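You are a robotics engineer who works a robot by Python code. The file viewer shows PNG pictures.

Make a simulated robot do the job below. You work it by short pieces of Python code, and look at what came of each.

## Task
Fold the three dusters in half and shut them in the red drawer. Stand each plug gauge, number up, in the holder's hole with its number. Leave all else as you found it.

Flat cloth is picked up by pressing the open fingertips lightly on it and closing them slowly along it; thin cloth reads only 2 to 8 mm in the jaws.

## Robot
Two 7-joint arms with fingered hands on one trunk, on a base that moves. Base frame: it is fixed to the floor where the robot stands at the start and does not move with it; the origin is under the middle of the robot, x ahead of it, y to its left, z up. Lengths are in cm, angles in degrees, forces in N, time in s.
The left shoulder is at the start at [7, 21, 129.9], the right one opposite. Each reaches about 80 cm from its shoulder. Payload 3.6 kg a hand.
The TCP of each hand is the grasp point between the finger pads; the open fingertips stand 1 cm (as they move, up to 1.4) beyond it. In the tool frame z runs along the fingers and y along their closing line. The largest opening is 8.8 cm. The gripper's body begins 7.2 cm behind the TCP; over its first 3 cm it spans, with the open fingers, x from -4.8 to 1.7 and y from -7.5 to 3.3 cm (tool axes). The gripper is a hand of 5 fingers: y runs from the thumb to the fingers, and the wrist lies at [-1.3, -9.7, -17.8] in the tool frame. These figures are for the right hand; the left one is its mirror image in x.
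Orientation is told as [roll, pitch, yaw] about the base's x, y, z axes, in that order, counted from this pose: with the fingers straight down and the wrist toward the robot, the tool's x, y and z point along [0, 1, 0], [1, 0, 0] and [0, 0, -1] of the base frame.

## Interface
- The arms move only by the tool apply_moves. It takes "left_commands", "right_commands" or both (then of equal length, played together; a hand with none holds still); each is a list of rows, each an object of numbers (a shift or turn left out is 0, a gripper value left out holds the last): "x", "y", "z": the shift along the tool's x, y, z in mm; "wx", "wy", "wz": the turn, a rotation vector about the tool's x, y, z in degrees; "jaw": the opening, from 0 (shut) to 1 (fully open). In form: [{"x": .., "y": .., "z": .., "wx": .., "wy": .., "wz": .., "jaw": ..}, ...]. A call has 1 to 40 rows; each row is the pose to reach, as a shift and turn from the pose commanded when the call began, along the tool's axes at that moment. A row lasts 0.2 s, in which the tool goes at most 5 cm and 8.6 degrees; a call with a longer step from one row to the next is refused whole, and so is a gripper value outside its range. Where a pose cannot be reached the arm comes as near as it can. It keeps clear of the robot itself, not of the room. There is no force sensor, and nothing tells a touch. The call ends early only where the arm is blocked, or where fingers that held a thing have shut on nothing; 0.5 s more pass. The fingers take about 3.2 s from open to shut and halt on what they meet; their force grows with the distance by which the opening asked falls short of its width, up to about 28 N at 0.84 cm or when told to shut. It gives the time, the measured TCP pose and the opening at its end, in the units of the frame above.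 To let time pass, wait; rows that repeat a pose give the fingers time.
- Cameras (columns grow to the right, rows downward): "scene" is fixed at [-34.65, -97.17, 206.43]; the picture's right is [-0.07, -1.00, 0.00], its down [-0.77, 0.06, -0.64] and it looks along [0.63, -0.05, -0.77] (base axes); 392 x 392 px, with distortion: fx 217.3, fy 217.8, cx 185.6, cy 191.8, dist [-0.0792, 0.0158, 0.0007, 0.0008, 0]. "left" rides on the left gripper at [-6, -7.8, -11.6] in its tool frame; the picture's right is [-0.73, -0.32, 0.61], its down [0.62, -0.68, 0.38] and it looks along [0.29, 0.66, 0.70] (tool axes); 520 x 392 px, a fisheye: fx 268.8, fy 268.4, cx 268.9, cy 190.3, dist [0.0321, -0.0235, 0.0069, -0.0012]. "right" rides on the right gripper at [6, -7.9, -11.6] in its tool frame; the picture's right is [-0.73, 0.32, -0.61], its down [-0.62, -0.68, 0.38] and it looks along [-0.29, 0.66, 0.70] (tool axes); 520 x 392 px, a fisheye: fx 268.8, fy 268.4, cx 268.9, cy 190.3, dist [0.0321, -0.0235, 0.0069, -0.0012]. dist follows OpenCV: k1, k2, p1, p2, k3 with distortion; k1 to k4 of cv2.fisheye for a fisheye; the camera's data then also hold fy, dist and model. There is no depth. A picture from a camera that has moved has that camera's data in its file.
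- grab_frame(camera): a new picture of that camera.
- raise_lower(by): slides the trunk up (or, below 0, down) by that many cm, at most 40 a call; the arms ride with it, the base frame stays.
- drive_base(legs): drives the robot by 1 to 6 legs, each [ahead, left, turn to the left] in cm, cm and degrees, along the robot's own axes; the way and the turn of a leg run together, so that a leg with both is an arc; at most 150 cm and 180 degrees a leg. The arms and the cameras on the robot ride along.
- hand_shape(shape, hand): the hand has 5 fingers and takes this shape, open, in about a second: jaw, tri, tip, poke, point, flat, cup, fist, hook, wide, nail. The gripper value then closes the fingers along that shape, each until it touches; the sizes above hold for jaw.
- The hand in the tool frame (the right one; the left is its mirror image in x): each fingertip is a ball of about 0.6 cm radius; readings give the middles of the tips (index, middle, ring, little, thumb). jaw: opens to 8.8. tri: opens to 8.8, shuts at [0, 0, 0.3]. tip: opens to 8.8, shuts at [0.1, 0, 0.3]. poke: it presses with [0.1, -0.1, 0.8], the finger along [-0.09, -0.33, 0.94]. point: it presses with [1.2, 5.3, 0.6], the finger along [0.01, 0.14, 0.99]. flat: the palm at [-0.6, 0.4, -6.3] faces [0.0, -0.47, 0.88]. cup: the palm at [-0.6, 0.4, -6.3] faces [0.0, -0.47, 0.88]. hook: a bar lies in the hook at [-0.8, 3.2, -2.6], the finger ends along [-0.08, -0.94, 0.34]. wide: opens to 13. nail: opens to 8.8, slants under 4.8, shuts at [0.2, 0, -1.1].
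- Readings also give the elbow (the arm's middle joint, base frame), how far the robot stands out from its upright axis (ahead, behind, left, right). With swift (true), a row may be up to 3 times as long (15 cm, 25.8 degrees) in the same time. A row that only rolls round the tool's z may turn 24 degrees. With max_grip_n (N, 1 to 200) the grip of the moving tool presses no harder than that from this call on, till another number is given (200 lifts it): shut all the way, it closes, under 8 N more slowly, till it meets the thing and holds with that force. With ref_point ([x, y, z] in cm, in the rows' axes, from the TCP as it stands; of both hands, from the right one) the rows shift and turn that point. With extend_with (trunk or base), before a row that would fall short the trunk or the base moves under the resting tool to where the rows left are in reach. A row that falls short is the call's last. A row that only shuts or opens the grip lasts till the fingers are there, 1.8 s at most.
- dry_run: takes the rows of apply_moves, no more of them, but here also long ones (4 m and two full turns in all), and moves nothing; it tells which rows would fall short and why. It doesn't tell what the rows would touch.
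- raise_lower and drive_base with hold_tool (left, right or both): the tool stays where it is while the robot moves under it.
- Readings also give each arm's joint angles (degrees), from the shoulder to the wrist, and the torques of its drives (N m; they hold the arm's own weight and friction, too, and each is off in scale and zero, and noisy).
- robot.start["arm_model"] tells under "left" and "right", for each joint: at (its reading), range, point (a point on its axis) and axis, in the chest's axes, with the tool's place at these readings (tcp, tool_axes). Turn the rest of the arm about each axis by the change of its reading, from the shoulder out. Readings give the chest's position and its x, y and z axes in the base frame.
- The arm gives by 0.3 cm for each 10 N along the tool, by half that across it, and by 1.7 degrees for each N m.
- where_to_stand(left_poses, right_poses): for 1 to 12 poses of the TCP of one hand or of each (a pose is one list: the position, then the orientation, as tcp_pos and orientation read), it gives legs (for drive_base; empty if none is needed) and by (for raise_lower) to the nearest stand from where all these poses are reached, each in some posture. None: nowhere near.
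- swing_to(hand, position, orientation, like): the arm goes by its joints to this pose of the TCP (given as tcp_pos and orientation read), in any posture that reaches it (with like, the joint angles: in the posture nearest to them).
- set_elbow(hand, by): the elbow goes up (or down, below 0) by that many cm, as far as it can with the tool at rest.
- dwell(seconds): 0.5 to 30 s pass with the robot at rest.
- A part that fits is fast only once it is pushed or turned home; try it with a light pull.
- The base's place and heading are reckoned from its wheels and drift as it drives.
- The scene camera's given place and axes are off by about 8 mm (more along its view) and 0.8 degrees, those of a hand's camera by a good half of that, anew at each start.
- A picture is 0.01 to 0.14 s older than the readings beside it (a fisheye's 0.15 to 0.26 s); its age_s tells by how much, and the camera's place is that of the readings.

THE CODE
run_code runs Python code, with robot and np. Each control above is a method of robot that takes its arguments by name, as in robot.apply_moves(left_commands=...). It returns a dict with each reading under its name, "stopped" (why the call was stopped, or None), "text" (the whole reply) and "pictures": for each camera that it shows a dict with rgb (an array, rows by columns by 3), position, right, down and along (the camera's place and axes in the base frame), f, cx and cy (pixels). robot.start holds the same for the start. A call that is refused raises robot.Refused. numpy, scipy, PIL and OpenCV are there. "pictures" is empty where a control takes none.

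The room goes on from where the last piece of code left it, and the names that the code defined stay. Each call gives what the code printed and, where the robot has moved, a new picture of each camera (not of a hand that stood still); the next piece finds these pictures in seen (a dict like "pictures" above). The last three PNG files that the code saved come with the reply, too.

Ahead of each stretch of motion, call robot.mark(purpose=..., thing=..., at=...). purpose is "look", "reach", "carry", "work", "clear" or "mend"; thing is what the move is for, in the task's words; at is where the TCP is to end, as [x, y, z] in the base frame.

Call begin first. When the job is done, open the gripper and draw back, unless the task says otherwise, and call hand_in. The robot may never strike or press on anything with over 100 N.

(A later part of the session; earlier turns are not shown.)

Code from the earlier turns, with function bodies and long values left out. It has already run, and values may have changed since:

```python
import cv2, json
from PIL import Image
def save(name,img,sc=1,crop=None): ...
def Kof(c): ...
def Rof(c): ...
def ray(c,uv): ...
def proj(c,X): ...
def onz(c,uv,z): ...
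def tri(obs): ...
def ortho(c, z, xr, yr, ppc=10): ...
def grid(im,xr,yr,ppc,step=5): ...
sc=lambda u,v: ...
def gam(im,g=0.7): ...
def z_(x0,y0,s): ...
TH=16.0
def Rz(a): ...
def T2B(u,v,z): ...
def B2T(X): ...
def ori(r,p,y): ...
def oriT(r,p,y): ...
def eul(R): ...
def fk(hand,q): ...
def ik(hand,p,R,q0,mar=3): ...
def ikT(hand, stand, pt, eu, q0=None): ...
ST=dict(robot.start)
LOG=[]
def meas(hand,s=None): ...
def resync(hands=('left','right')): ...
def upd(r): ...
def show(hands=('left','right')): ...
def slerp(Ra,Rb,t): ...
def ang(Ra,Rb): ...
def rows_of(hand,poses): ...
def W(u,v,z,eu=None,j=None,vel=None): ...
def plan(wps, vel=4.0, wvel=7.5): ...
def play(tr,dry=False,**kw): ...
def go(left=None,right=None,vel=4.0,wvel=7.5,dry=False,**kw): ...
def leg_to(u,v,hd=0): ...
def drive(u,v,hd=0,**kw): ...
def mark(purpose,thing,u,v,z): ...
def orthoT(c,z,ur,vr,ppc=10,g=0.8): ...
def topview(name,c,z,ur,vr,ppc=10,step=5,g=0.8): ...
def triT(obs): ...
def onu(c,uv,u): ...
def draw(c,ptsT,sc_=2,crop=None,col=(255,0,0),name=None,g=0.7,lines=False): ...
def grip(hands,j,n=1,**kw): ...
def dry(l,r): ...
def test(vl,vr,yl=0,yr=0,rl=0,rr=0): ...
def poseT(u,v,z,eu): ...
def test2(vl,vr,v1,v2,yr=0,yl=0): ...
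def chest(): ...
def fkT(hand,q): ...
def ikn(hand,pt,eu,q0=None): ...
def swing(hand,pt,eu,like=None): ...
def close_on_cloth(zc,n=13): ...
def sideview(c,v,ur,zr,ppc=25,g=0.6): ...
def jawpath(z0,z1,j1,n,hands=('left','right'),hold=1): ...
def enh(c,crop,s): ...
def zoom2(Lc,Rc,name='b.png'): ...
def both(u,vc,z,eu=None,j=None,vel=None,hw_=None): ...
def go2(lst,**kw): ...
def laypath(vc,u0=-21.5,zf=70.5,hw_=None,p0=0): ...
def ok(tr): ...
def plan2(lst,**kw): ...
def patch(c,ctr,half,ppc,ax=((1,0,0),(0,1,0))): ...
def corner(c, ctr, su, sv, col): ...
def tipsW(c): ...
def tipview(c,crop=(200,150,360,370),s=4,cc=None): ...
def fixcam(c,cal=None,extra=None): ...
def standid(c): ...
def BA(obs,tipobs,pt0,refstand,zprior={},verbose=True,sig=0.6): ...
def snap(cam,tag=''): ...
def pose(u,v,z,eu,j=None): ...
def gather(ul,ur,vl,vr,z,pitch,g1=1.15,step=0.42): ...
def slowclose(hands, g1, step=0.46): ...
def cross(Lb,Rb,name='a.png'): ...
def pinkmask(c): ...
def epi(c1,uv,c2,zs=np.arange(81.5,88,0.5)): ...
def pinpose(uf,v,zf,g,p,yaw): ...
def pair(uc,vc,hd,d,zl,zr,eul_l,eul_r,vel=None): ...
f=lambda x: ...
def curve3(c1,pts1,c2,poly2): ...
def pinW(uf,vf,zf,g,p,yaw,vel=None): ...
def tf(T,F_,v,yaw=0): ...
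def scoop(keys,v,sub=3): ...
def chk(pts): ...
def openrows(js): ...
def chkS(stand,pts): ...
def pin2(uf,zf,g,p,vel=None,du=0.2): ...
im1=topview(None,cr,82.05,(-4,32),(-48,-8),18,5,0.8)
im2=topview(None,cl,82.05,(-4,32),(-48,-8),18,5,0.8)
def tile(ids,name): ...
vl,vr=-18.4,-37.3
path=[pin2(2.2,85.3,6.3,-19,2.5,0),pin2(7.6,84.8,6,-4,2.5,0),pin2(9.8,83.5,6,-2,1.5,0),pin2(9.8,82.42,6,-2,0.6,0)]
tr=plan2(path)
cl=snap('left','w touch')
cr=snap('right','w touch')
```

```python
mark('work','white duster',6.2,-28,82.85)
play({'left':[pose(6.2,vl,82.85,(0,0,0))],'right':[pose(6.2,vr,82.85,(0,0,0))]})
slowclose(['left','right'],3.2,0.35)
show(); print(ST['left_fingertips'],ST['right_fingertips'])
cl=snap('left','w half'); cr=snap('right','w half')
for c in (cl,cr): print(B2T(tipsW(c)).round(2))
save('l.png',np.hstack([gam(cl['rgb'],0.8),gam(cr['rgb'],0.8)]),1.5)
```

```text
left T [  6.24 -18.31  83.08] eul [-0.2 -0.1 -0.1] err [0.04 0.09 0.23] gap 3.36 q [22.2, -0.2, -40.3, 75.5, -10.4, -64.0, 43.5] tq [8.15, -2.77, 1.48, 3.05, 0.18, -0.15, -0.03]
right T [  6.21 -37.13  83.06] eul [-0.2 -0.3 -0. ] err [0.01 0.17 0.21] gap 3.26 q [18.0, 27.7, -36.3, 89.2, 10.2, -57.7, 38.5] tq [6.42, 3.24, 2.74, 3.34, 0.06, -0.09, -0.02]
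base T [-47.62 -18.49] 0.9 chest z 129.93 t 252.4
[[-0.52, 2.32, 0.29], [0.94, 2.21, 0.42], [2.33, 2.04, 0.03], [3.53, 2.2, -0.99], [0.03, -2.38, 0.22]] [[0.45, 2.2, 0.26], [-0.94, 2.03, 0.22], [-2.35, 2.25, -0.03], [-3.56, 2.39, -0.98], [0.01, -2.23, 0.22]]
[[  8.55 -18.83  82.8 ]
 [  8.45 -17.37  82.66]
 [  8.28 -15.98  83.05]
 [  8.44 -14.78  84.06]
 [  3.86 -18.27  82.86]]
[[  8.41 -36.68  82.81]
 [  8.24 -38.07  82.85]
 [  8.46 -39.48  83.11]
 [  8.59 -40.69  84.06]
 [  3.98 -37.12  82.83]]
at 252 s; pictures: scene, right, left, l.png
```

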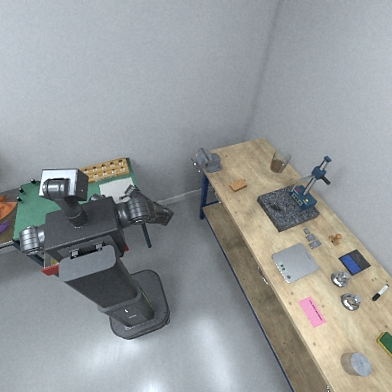

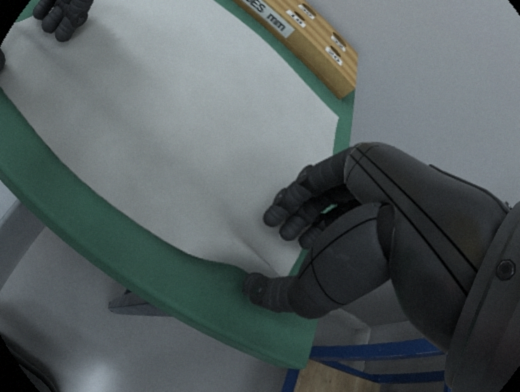

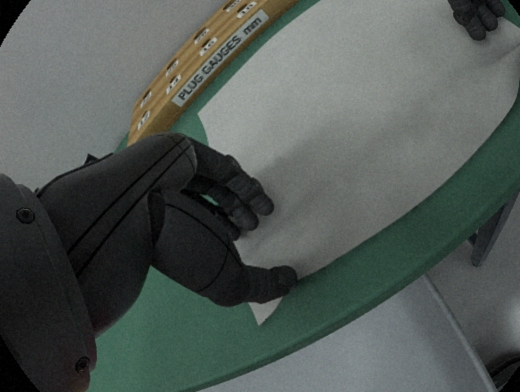

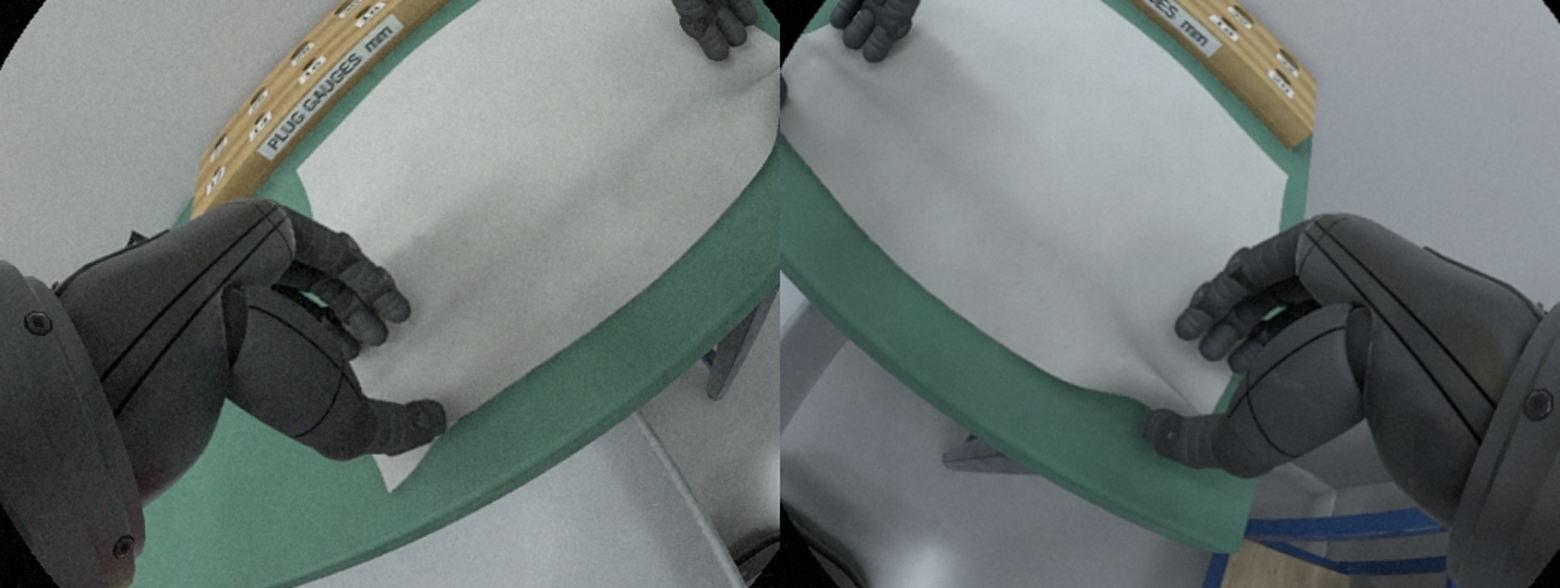

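```python
im1=topview(None,cr,82.05,(-2,32),(-46,-10),20,5,1.0); im2=topview(None,cl,82.05,(-2,32),(-46,-10),20,5,1.0)
Image.fromarray(np.hstack([im2,im1])).save('t.png')
def enh(c,crop,sc):
    x0,y0,x1,y1=crop; im=cv2.GaussianBlur(c['rgb'],(0,0),0.7)[y0:y1,x0:x1].astype(float); lo,hi=np.percentile(im,1),np.percentile(im,99.5)
    im=(np.clip((im-lo)/(hi-lo),0,1)**0.9*255).astype(np.uint8); return cv2.resize(im,None,fx=sc,fy=sc,interpolation=cv2.INTER_CUBIC)
Image.fromarray(np.hstack([enh(cl,(190,150,380,340),4),enh(cr,(160,150,350,340),4)])).save('z.png')
```

```text
at 252 s; pictures: t.png, z.png
```

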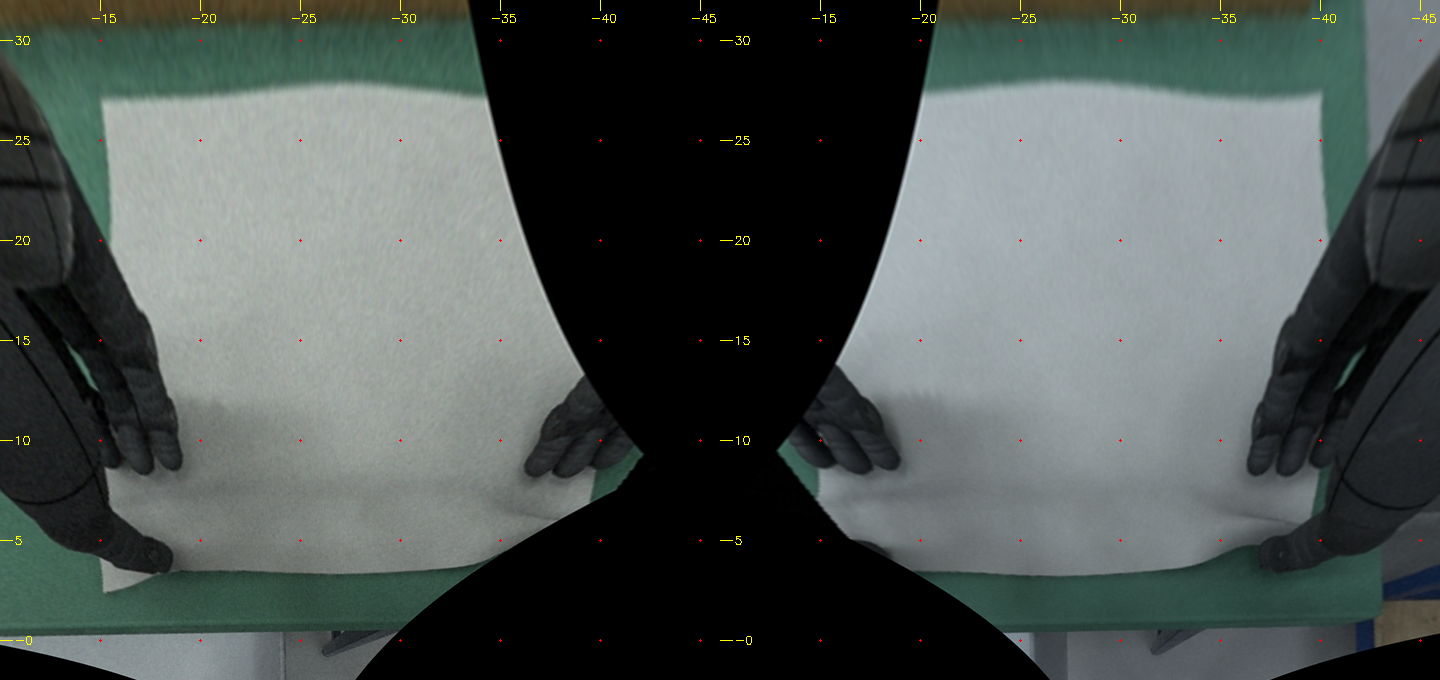

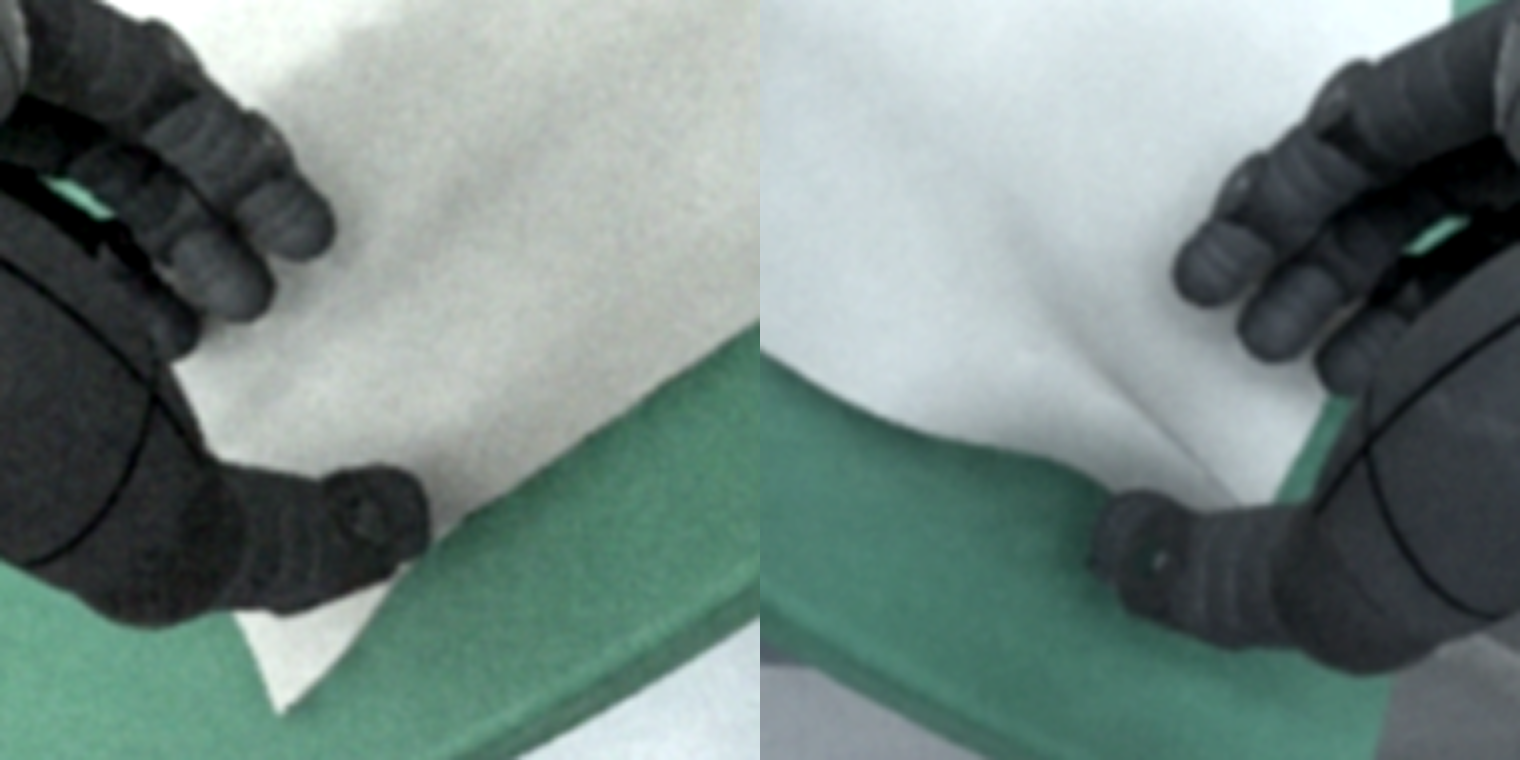

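```python
rows={'left':[],'right':[]}
n=6
for i in range(n):
    g=3.2+(1.2-3.2)*(i+1)/n
    for k in (0.5,1.0):
        rows['left'].append(pose(6.2-0.9*(i+k)/n,vl,82.85,(0,0,0),g/8.8))
        rows['right'].append(pose(6.2,vr,82.85,(0,0,0),g/8.8))
play(rows)
show(); print(ST['left_fingertips'],ST['right_fingertips'])
cl=snap('left','w 1.2'); cr=snap('right','w 1.2')
im1=topview(None,cr,82.05,(-2,32),(-46,-10),20,5,1.0); im2=topview(None,cl,82.05,(-2,32),(-46,-10),20,5,1.0)
Image.fromarray(np.hstack([im2,im1])).save('t.png')
Image.fromarray(np.hstack([enh(cl,(190,150,380,340),4),enh(cr,(160,150,350,340),4)])).save('z.png')
```

```text
left T [  5.37 -18.23  83.05] eul [-0.3 -0.1  0. ] err [0.07 0.17 0.2 ] gap 1.5 q [20.7, 0.4, -40.5, 77.7, -11.0, -64.8, 43.7] tq [6.48, -2.67, 0.92, 2.49, 0.41, -0.25, -0.05]
right T [  6.17 -37.1   83.02] eul [-0.3 -0.2 -0. ] err [-0.03  0.2   0.17] gap 1.12 q [18.0, 27.7, -36.4, 89.2, 10.2, -57.7, 38.5] tq [7.24, 3.51, 2.77, 3.24, -0.08, 0.02, 0.0]
base T [-47.62 -18.49] 0.9 chest z 129.93 t 257.0
[[-0.48, 1.28, 0.3], [0.92, 1.22, 0.27], [2.27, 1.13, 0.03], [3.66, 1.33, -1.07], [0.03, -1.15, 0.13]] [[0.55, 0.85, 0.29], [-1.04, 1.3, 0.25], [-2.35, 0.76, 0.08], [-3.45, 0.91, -0.94], [0.05, -0.7, 0.07]]
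at 257 s; pictures: scene, right, left, t.png, z.png
```

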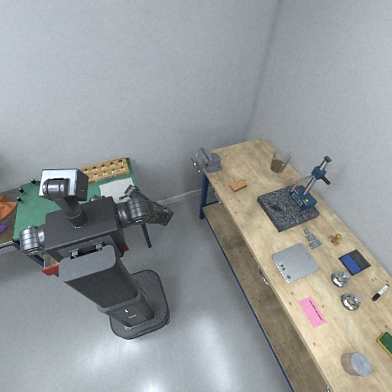

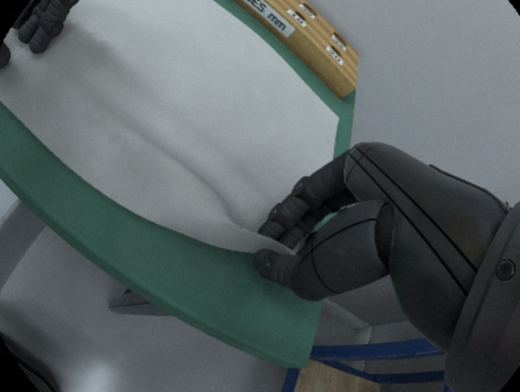

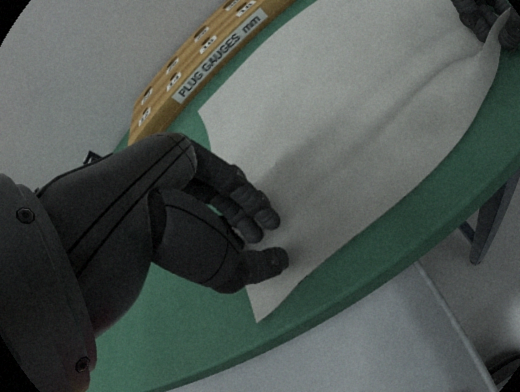

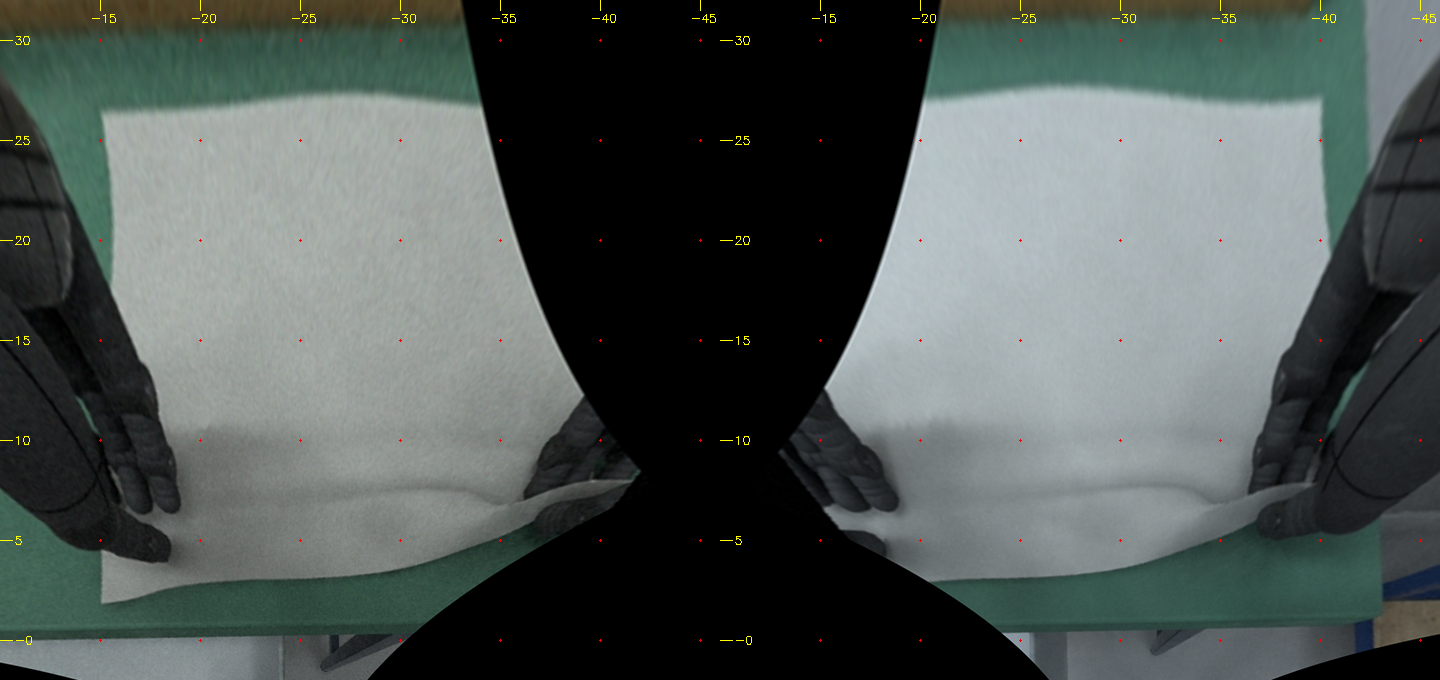

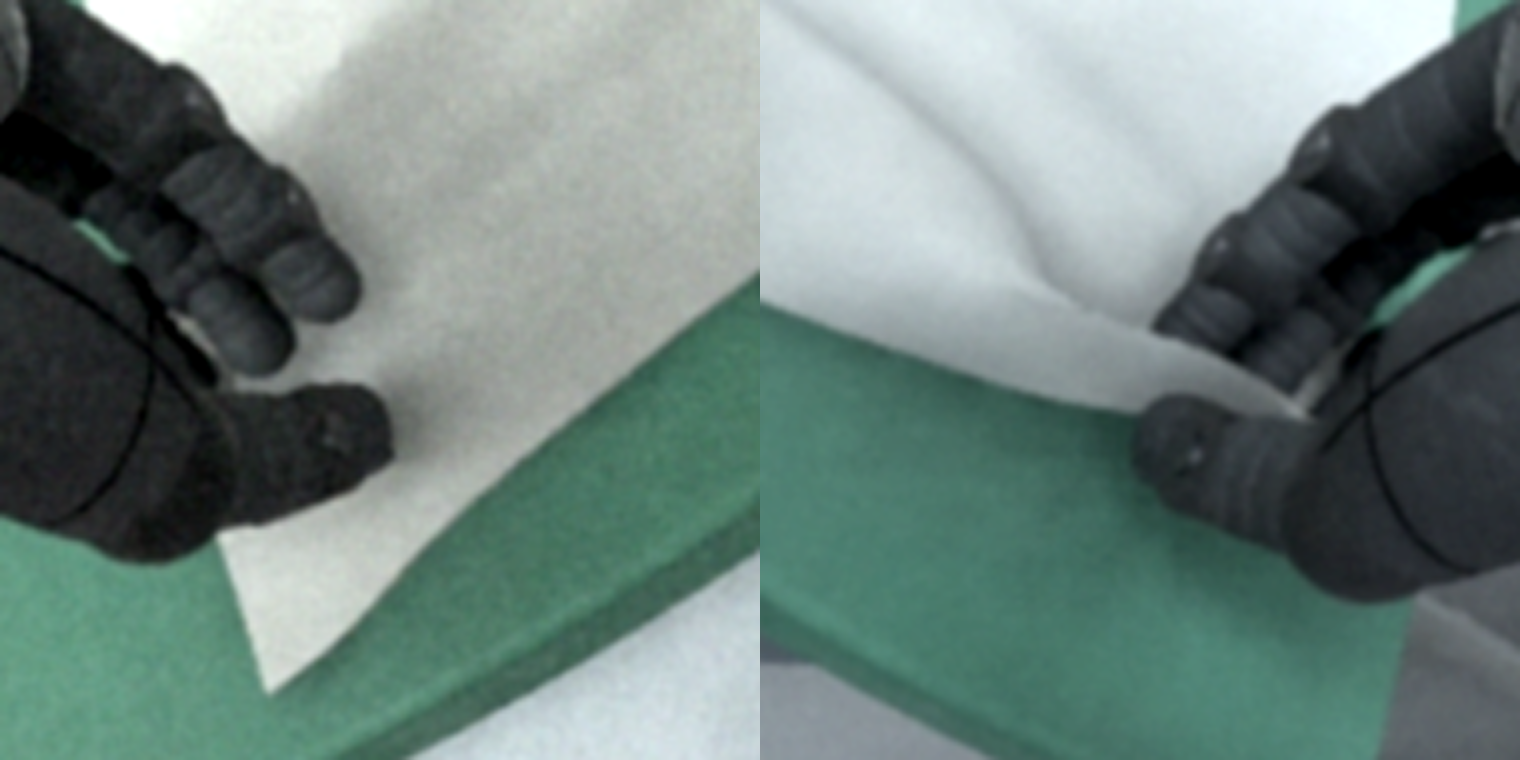

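```python
mark('mend','white duster',5.3,vl,82.9)
L=[pose(5.3,vl,83.5,(0,-1,0)),pose(5.3,vl,83.9,(0,-2,0),2.0/8.8)]+[pose(5.3,vl,83.9,(0,-3,0),g/8.8) for g in (3.5,5,6)]+[pose(5.25,vl,83.3,(0,-3,0)),pose(5.25,vl,82.9,(0,-3,0))]
Rr=[pose(6.2,vr,83.05,(0,0,0)),pose(6.2,vr,83.05,(0,0,0),0.7/8.8)]+[pose(6.2,vr,83.05,(0,0,0),0.15/8.8)]*5
try: play({'left':L,'right':Rr},max_grip_n=12)
except RuntimeError as e: print(e)
show(); print(ST['left_fingertips'],ST['right_fingertips'])
cl=snap('left','w re'); cr=snap('right','w re')
for c in (cl,cr): print(B2T(tipsW(c)).round(2))
im1=topview(None,cr,82.05,(-2,32),(-46,-10),20,5,1.0); im2=topview(None,cl,82.05,(-2,32),(-46,-10),20,5,1.0)
Image.fromarray(np.hstack([im2,im1])).save('t.png')
Image.fromarray(np.hstack([enh(cl,(190,150,380,340),4),enh(cr,(160,150,350,340),4)])).save('z.png')
```

```text
left T [  5.25 -18.29  83.15] eul [-0.2 -2.8  0. ] err [0.   0.11 0.25] gap 6.11 q [19.2, 0.9, -41.0, 79.2, -13.9, -63.1, 45.4] tq [8.67, -3.24, 1.66, 3.22, 0.05, 0.15, -0.07]
right T [  6.14 -37.14  83.17] eul [-0.2 -0.2  0. ] err [-0.06  0.16  0.12] gap 0.61 q [18.0, 27.8, -36.3, 89.5, 10.3, -58.0, 38.4] tq [8.83, 2.66, 3.5, 3.91, -0.23, 0.45, 0.01]
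base T [-47.62 -18.49] 0.9 chest z 129.94 t 259.8
[[-0.49, 3.62, 0.27], [0.91, 3.66, 0.42], [2.38, 3.66, 0.08], [3.52, 3.66, -1.05], [0.07, -3.63, 0.32]] [[0.5, 0.7, 0.19], [-0.91, 1.0, 0.19], [-2.29, 0.49, 0.09], [-3.46, 0.56, -1.03], [0.14, -0.28, 0.07]]
[[  8.88 -18.78  83.06]
 [  8.93 -17.38  82.91]
 [  8.91 -15.91  83.24]
 [  8.86 -14.76  84.37]
 [  1.64 -18.22  82.65]]
[[  6.84 -36.64  82.98]
 [  7.14 -38.05  82.99]
 [  6.63 -39.43  83.09]
 [  6.7  -40.6   84.21]
 [  5.86 -37.    83.1 ]]
at 260 s; pictures: scene, right, left, t.png, z.png
```

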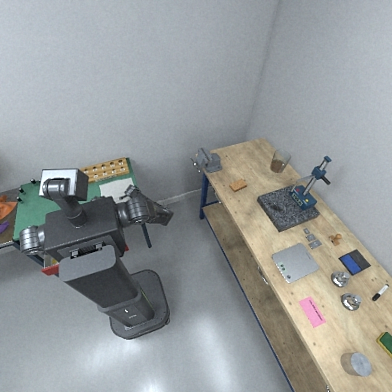

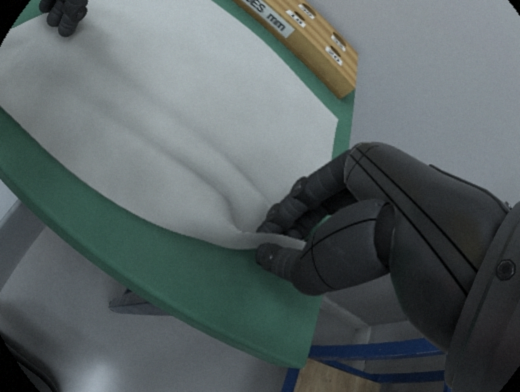

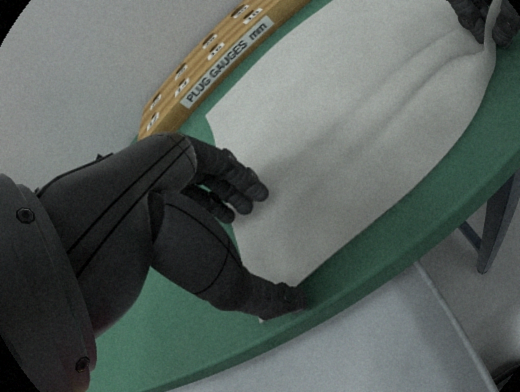

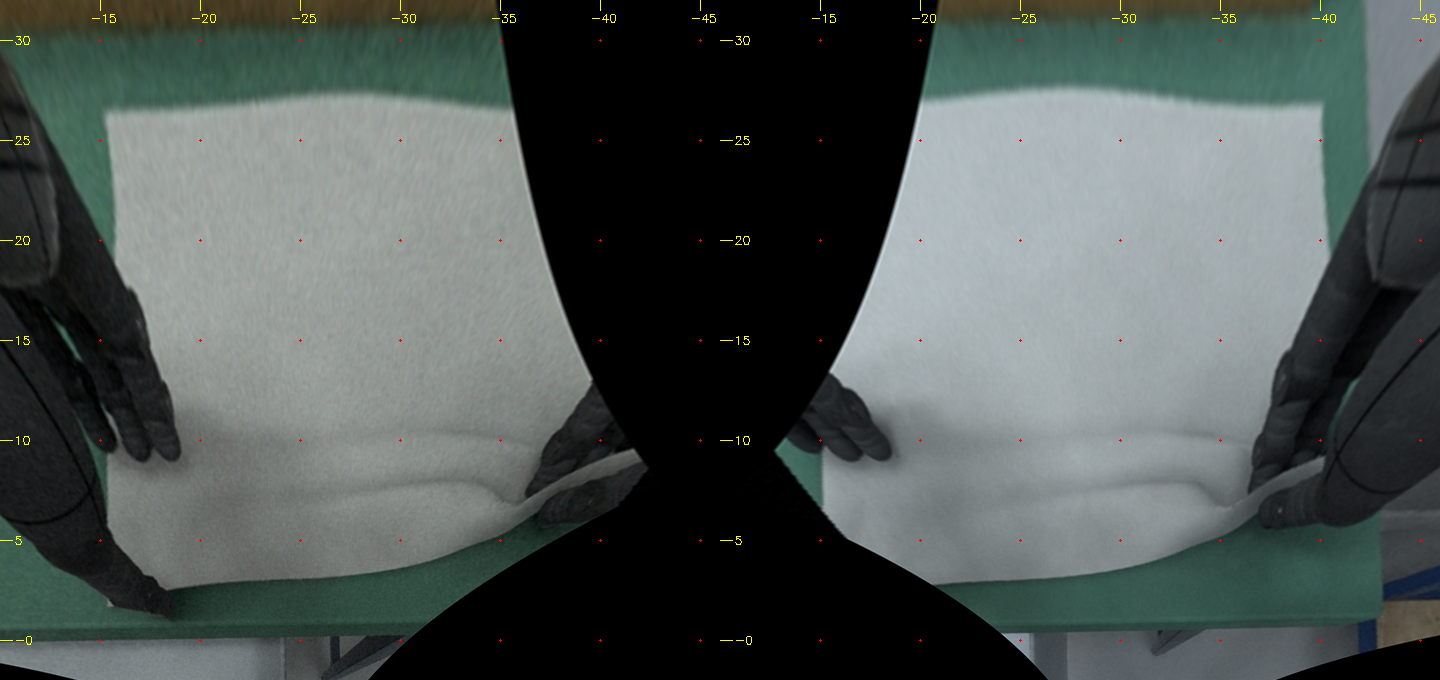

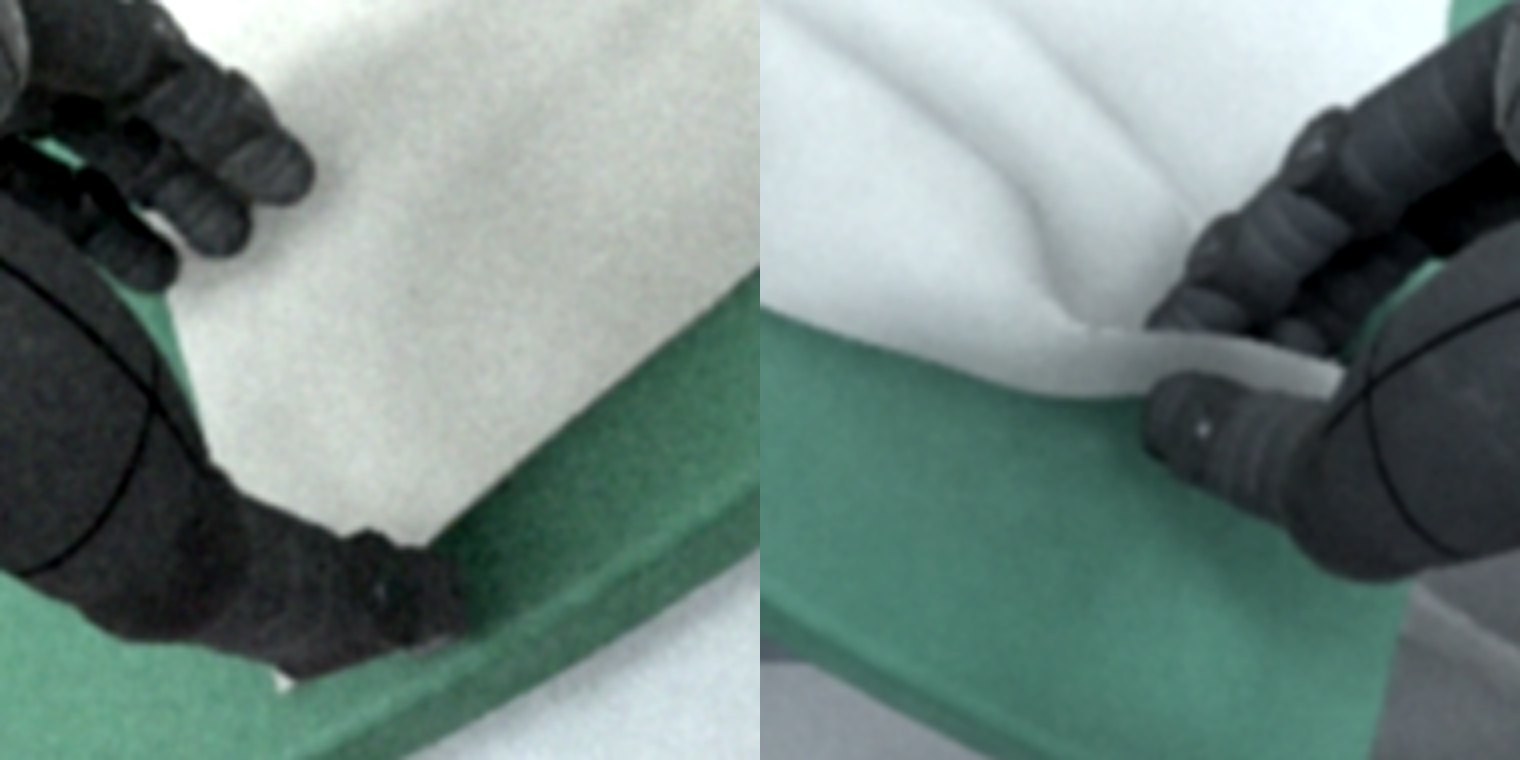

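```python
mark('work','white duster',5.3,vl,82.9)
try: slowclose(['left'],3.2,0.35)
except RuntimeError as e: print(e)
show(); print(ST['left_fingertips'],ST['right_fingertips'])
cl=snap('left','w re2'); cr=snap('right','w re2')
for c in (cl,cr): print(B2T(tipsW(c)).round(2))
im1=topview(None,cr,82.05,(-2,32),(-46,-10),20,5,1.0); im2=topview(None,cl,82.05,(-2,32),(-46,-10),20,5,1.0)
Image.fromarray(np.hstack([im2,im1])).save('t.png')
Image.fromarray(np.hstack([enh(cl,(190,150,380,340),4),enh(cr,(0,0,190,190),4)])).save('z.png')
```

```text
left T [  5.31 -18.29  83.03] eul [-0.2 -2.9  0. ] err [0.06 0.11 0.13] gap 2.98 q [19.2, 0.9, -41.0, 79.0, -14.1, -62.8, 45.5] tq [8.66, -3.03, 1.51, 3.86, 0.07, -0.13, -0.09]
right T [  6.19 -37.12  83.15] eul [-0.2 -0.1 -0. ] err [-0.01  0.18  0.1 ] gap 0.58 q [18.0, 27.8, -36.3, 89.5, 10.4, -58.1, 38.4] tq [8.41, 3.87, 3.74, 4.29, -0.31, 0.36, 0.07]
base T [-47.63 -18.49] 0.9 chest z 129.93 t 264.1
[[-0.42, 2.04, 0.31], [0.92, 2.17, 0.3], [2.34, 2.23, -0.02], [3.55, 2.43, -1.05], [0.05, -1.61, 0.23]] [[0.5, 0.7, 0.19], [-0.98, 0.95, 0.22], [-2.33, 0.41, 0.08], [-3.46, 0.56, -1.03], [0.14, -0.28, 0.07]]
[[  7.37 -18.71  82.83]
 [  7.5  -17.37  82.84]
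 [  7.54 -15.95  83.15]
 [  7.69 -14.74  84.19]
 [  3.72 -18.24  82.72]]
[[  6.89 -36.62  82.96]
 [  7.14 -38.1   82.94]
 [  6.6  -39.45  83.08]
 [  6.75 -40.58  84.19]
 [  5.91 -36.98  83.08]]
at 264 s; pictures: scene, left, t.png, z.png
```

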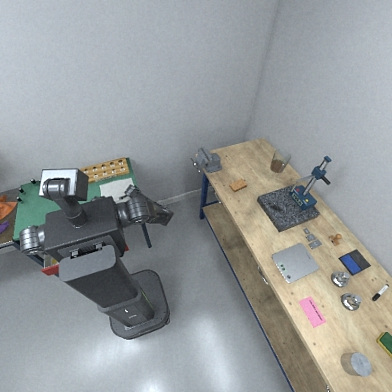

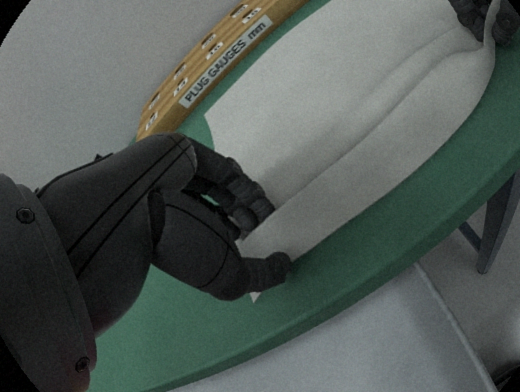

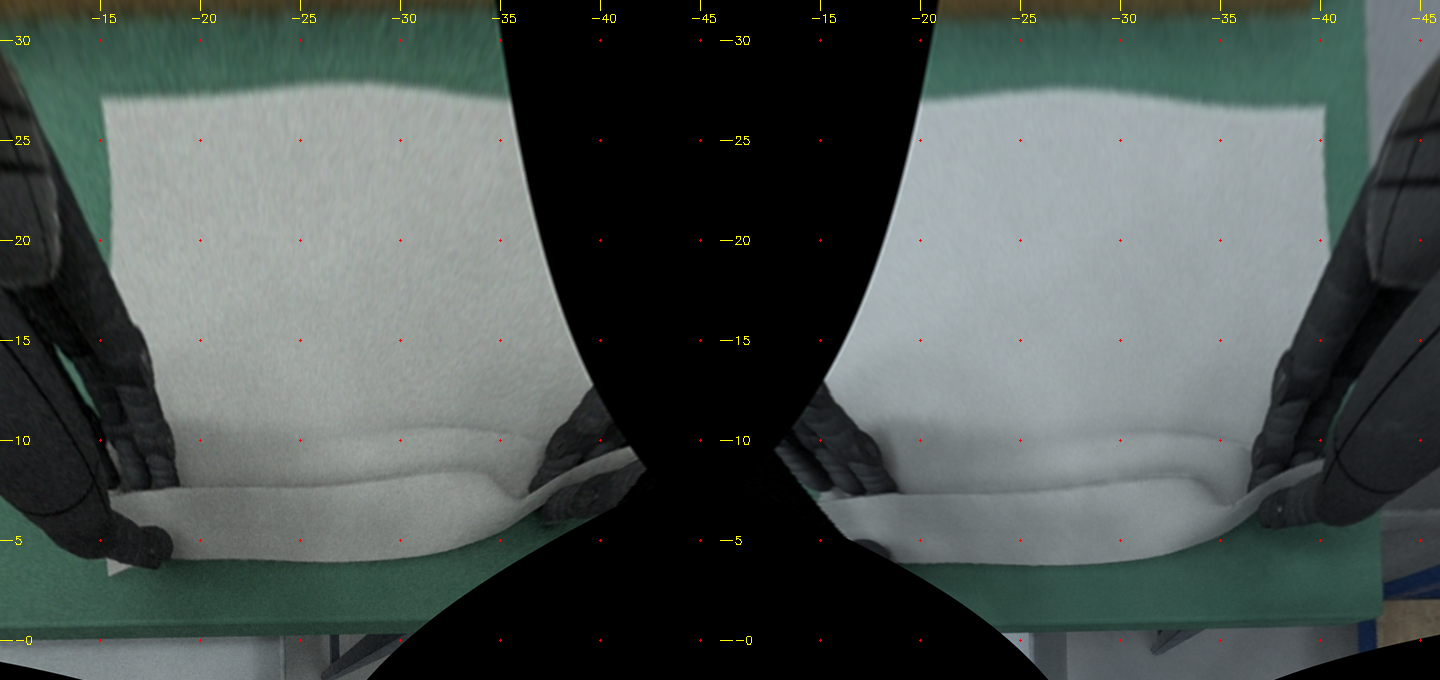

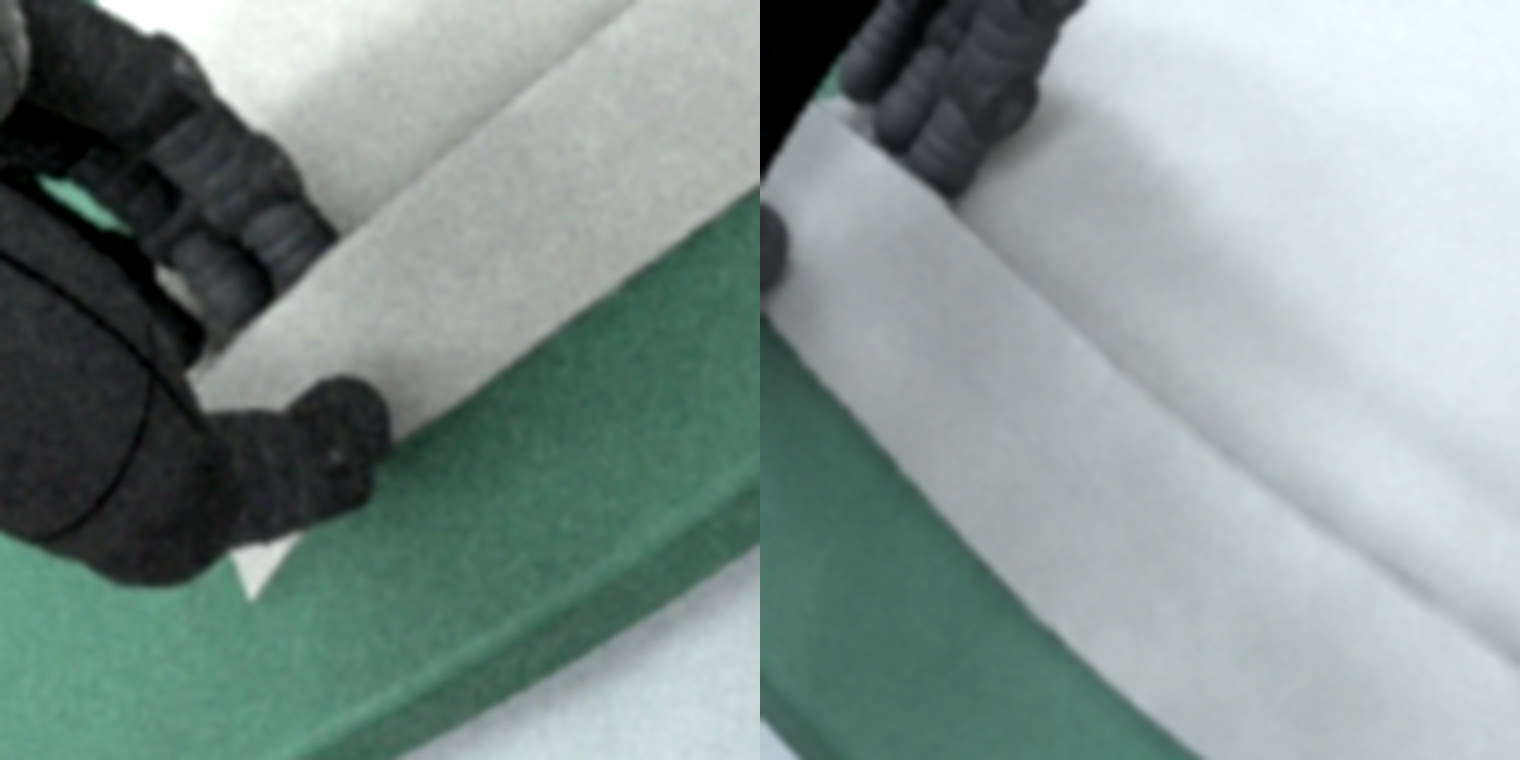

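```python
try:
    slowclose(['left'],1.3,0.38)
    play({'left':[pose(5.3,vl,83.05,(0,-2,0)),pose(5.3,vl,83.05,(0,-2,0),0.7/8.8)]+[pose(5.3,vl,83.05,(0,-2,0),0.15/8.8)]*2})
except RuntimeError as e: print(e)
show(); print(ST['left_fingertips'],ST['right_fingertips'])
cl=snap('left','w re3'); cr=snap('right','w re3')
im1=topview(None,cr,82.05,(-2,32),(-46,-10),20,5,1.0); im2=topview(None,cl,82.05,(-2,32),(-46,-10),20,5,1.0)
Image.fromarray(np.hstack([im2,im1])).save('t.png')
Image.fromarray(np.hstack([enh(cl,(190,150,380,340),4),enh(cr,(0,0,190,190),4)])).save('z.png')
```

```text
left T [  5.26 -18.32  83.27] eul [-0.4 -2.2 -0. ] err [-0.04  0.08  0.22] gap 0.0 q [19.6, 0.7, -40.8, 79.1, -13.0, -63.6, 44.8] tq [8.46, -2.32, 1.65, 3.18, 0.09, 0.0, -0.08]
right T [  6.11 -37.12  83.19] eul [-0.2 -0.2  0. ] err [-0.09  0.18  0.14] gap 0.58 q [18.0, 27.8, -36.3, 89.5, 10.4, -58.0, 38.4] tq [9.17, 3.59, 3.76, 3.64, -0.3, 0.38, -0.02]
base T [-47.63 -18.49] 0.9 chest z 129.93 t 269.1
[[-0.61, 0.41, 0.37], [0.86, 0.37, 0.54], [2.21, -0.22, -0.01], [3.62, -0.02, -0.97], [0.15, -0.51, 0.43]] [[0.5, 0.7, 0.19], [-0.95, 0.89, 0.31], [-2.33, 0.41, 0.08], [-3.46, 0.56, -1.03], [0.14, -0.28, 0.07]]
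at 269 s; pictures: scene, left, t.png, z.png
```

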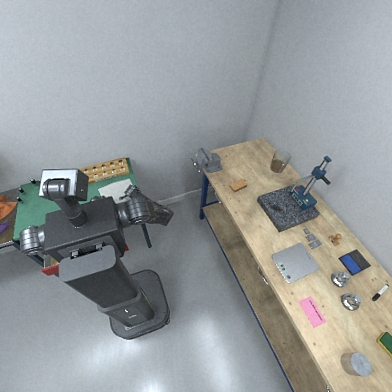

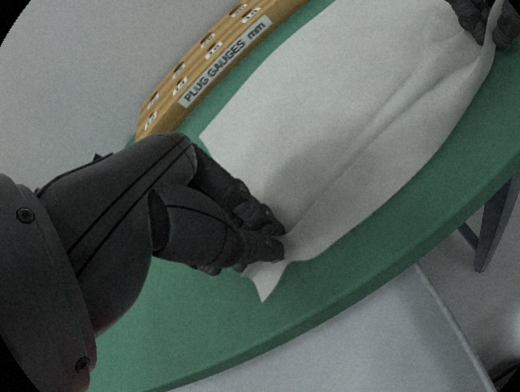

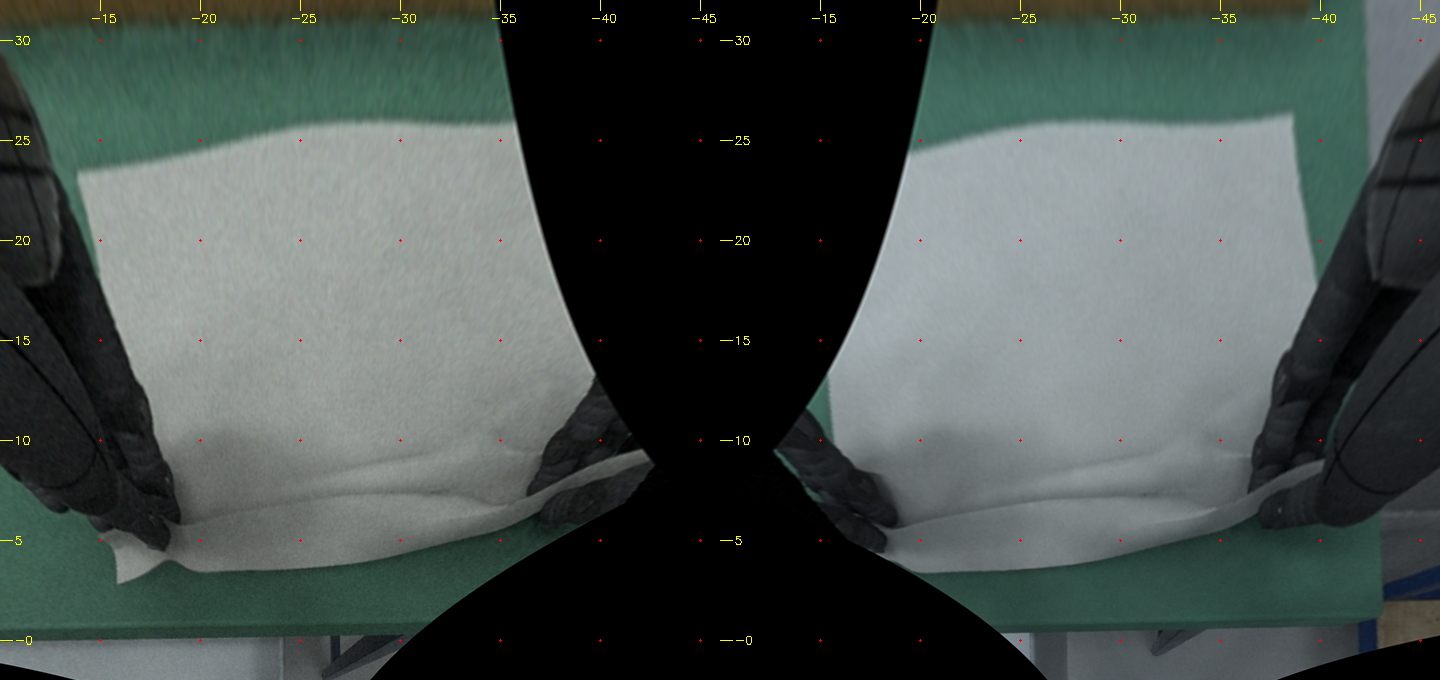

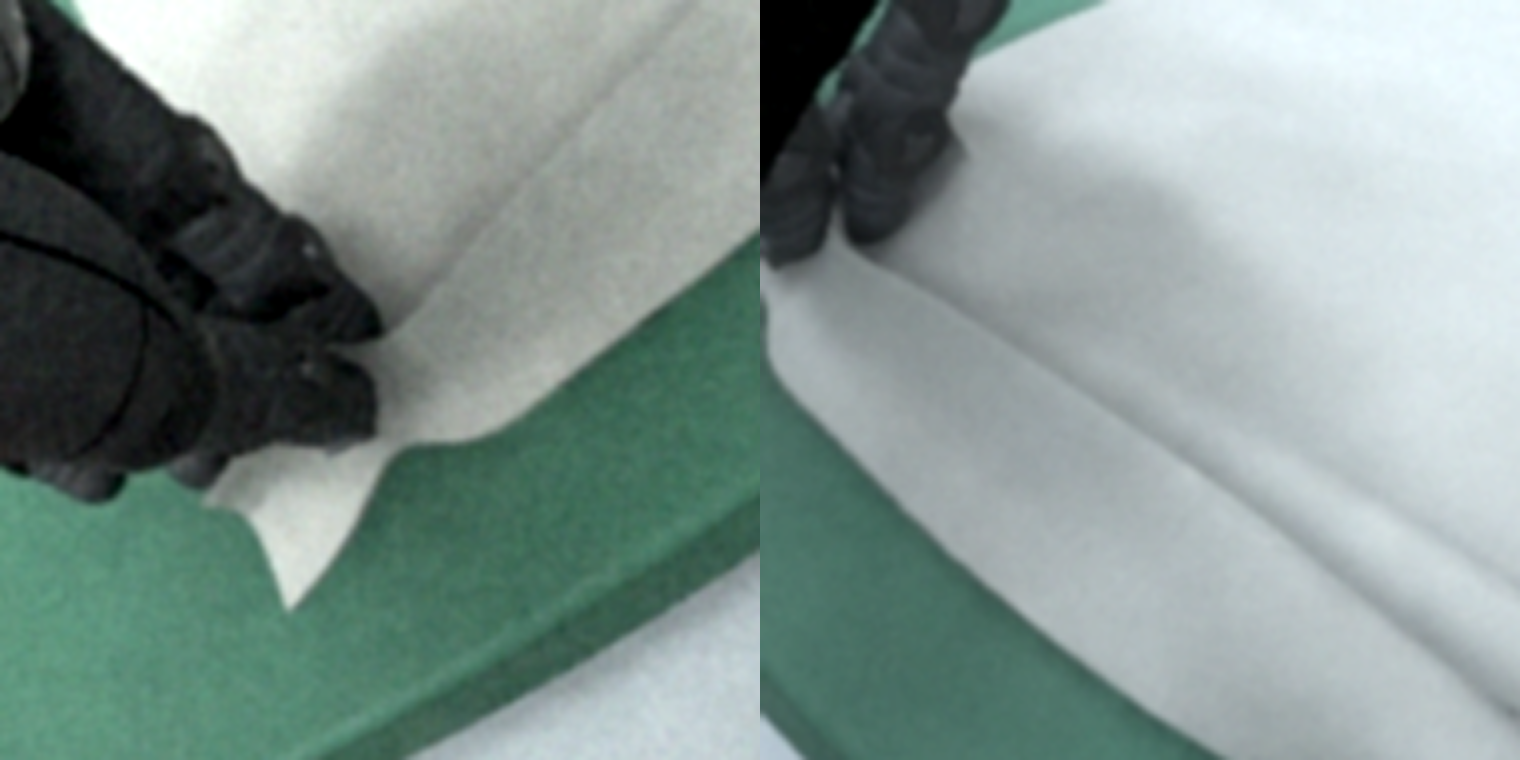

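```python
mark('carry','white duster',7.5,-28,89)
path=[(W(5.6,vl,85,(0,-3,0),vel=0.9),W(6.3,vr,85,(0,-2,0),vel=0.9)),(W(7.5,vl,89,(0,-8,0),vel=1.3),W(7.5,vr,89,(0,-8,0),vel=1.3))]
try: go2(path)
except RuntimeError as e: print(e)
show(); print(ST['left_fingertips'],ST['right_fingertips'])
cl=snap('left','w lift'); cr=snap('right','w lift')
save('l.png',np.hstack([gam(cl['rgb'],0.8),gam(cr['rgb'],0.8)]),1.5)
Image.fromarray(np.hstack([enh(cl,(190,150,380,340),4),enh(cr,(160,150,350,340),4)])).save('z.png')
```

```text
left T [  7.52 -18.29  89.02] eul [-0.1 -8.1  0. ] err [0.02 0.11 0.02] gap 0.0 q [21.8, 1.7, -41.0, 86.4, -14.6, -67.6, 44.3] tq [11.25, -2.86, 2.65, 4.29, -0.49, 0.18, -0.08]
right T [  7.48 -37.14  89.03] eul [-0.2 -7.9  0.1] err [-0.02  0.16  0.03] gap 0.58 q [17.1, 30.2, -33.7, 99.4, 6.8, -60.1, 40.4] tq [8.49, 4.86, 4.39, 3.95, -0.58, 0.33, 0.01]
base T [-47.63 -18.49] 0.9 chest z 129.92 t 271.1
[[-0.27, 0.24, 0.25], [1.08, 0.47, 0.51], [2.21, -0.22, -0.01], [3.62, -0.02, -0.97], [0.42, -0.36, 0.32]] [[0.57, 0.85, 0.29], [-0.95, 0.89, 0.31], [-2.33, 0.41, 0.08], [-3.46, 0.56, -1.03], [0.14, -0.28, 0.07]]
at 271 s; pictures: scene, right, left, l.png, z.png
```

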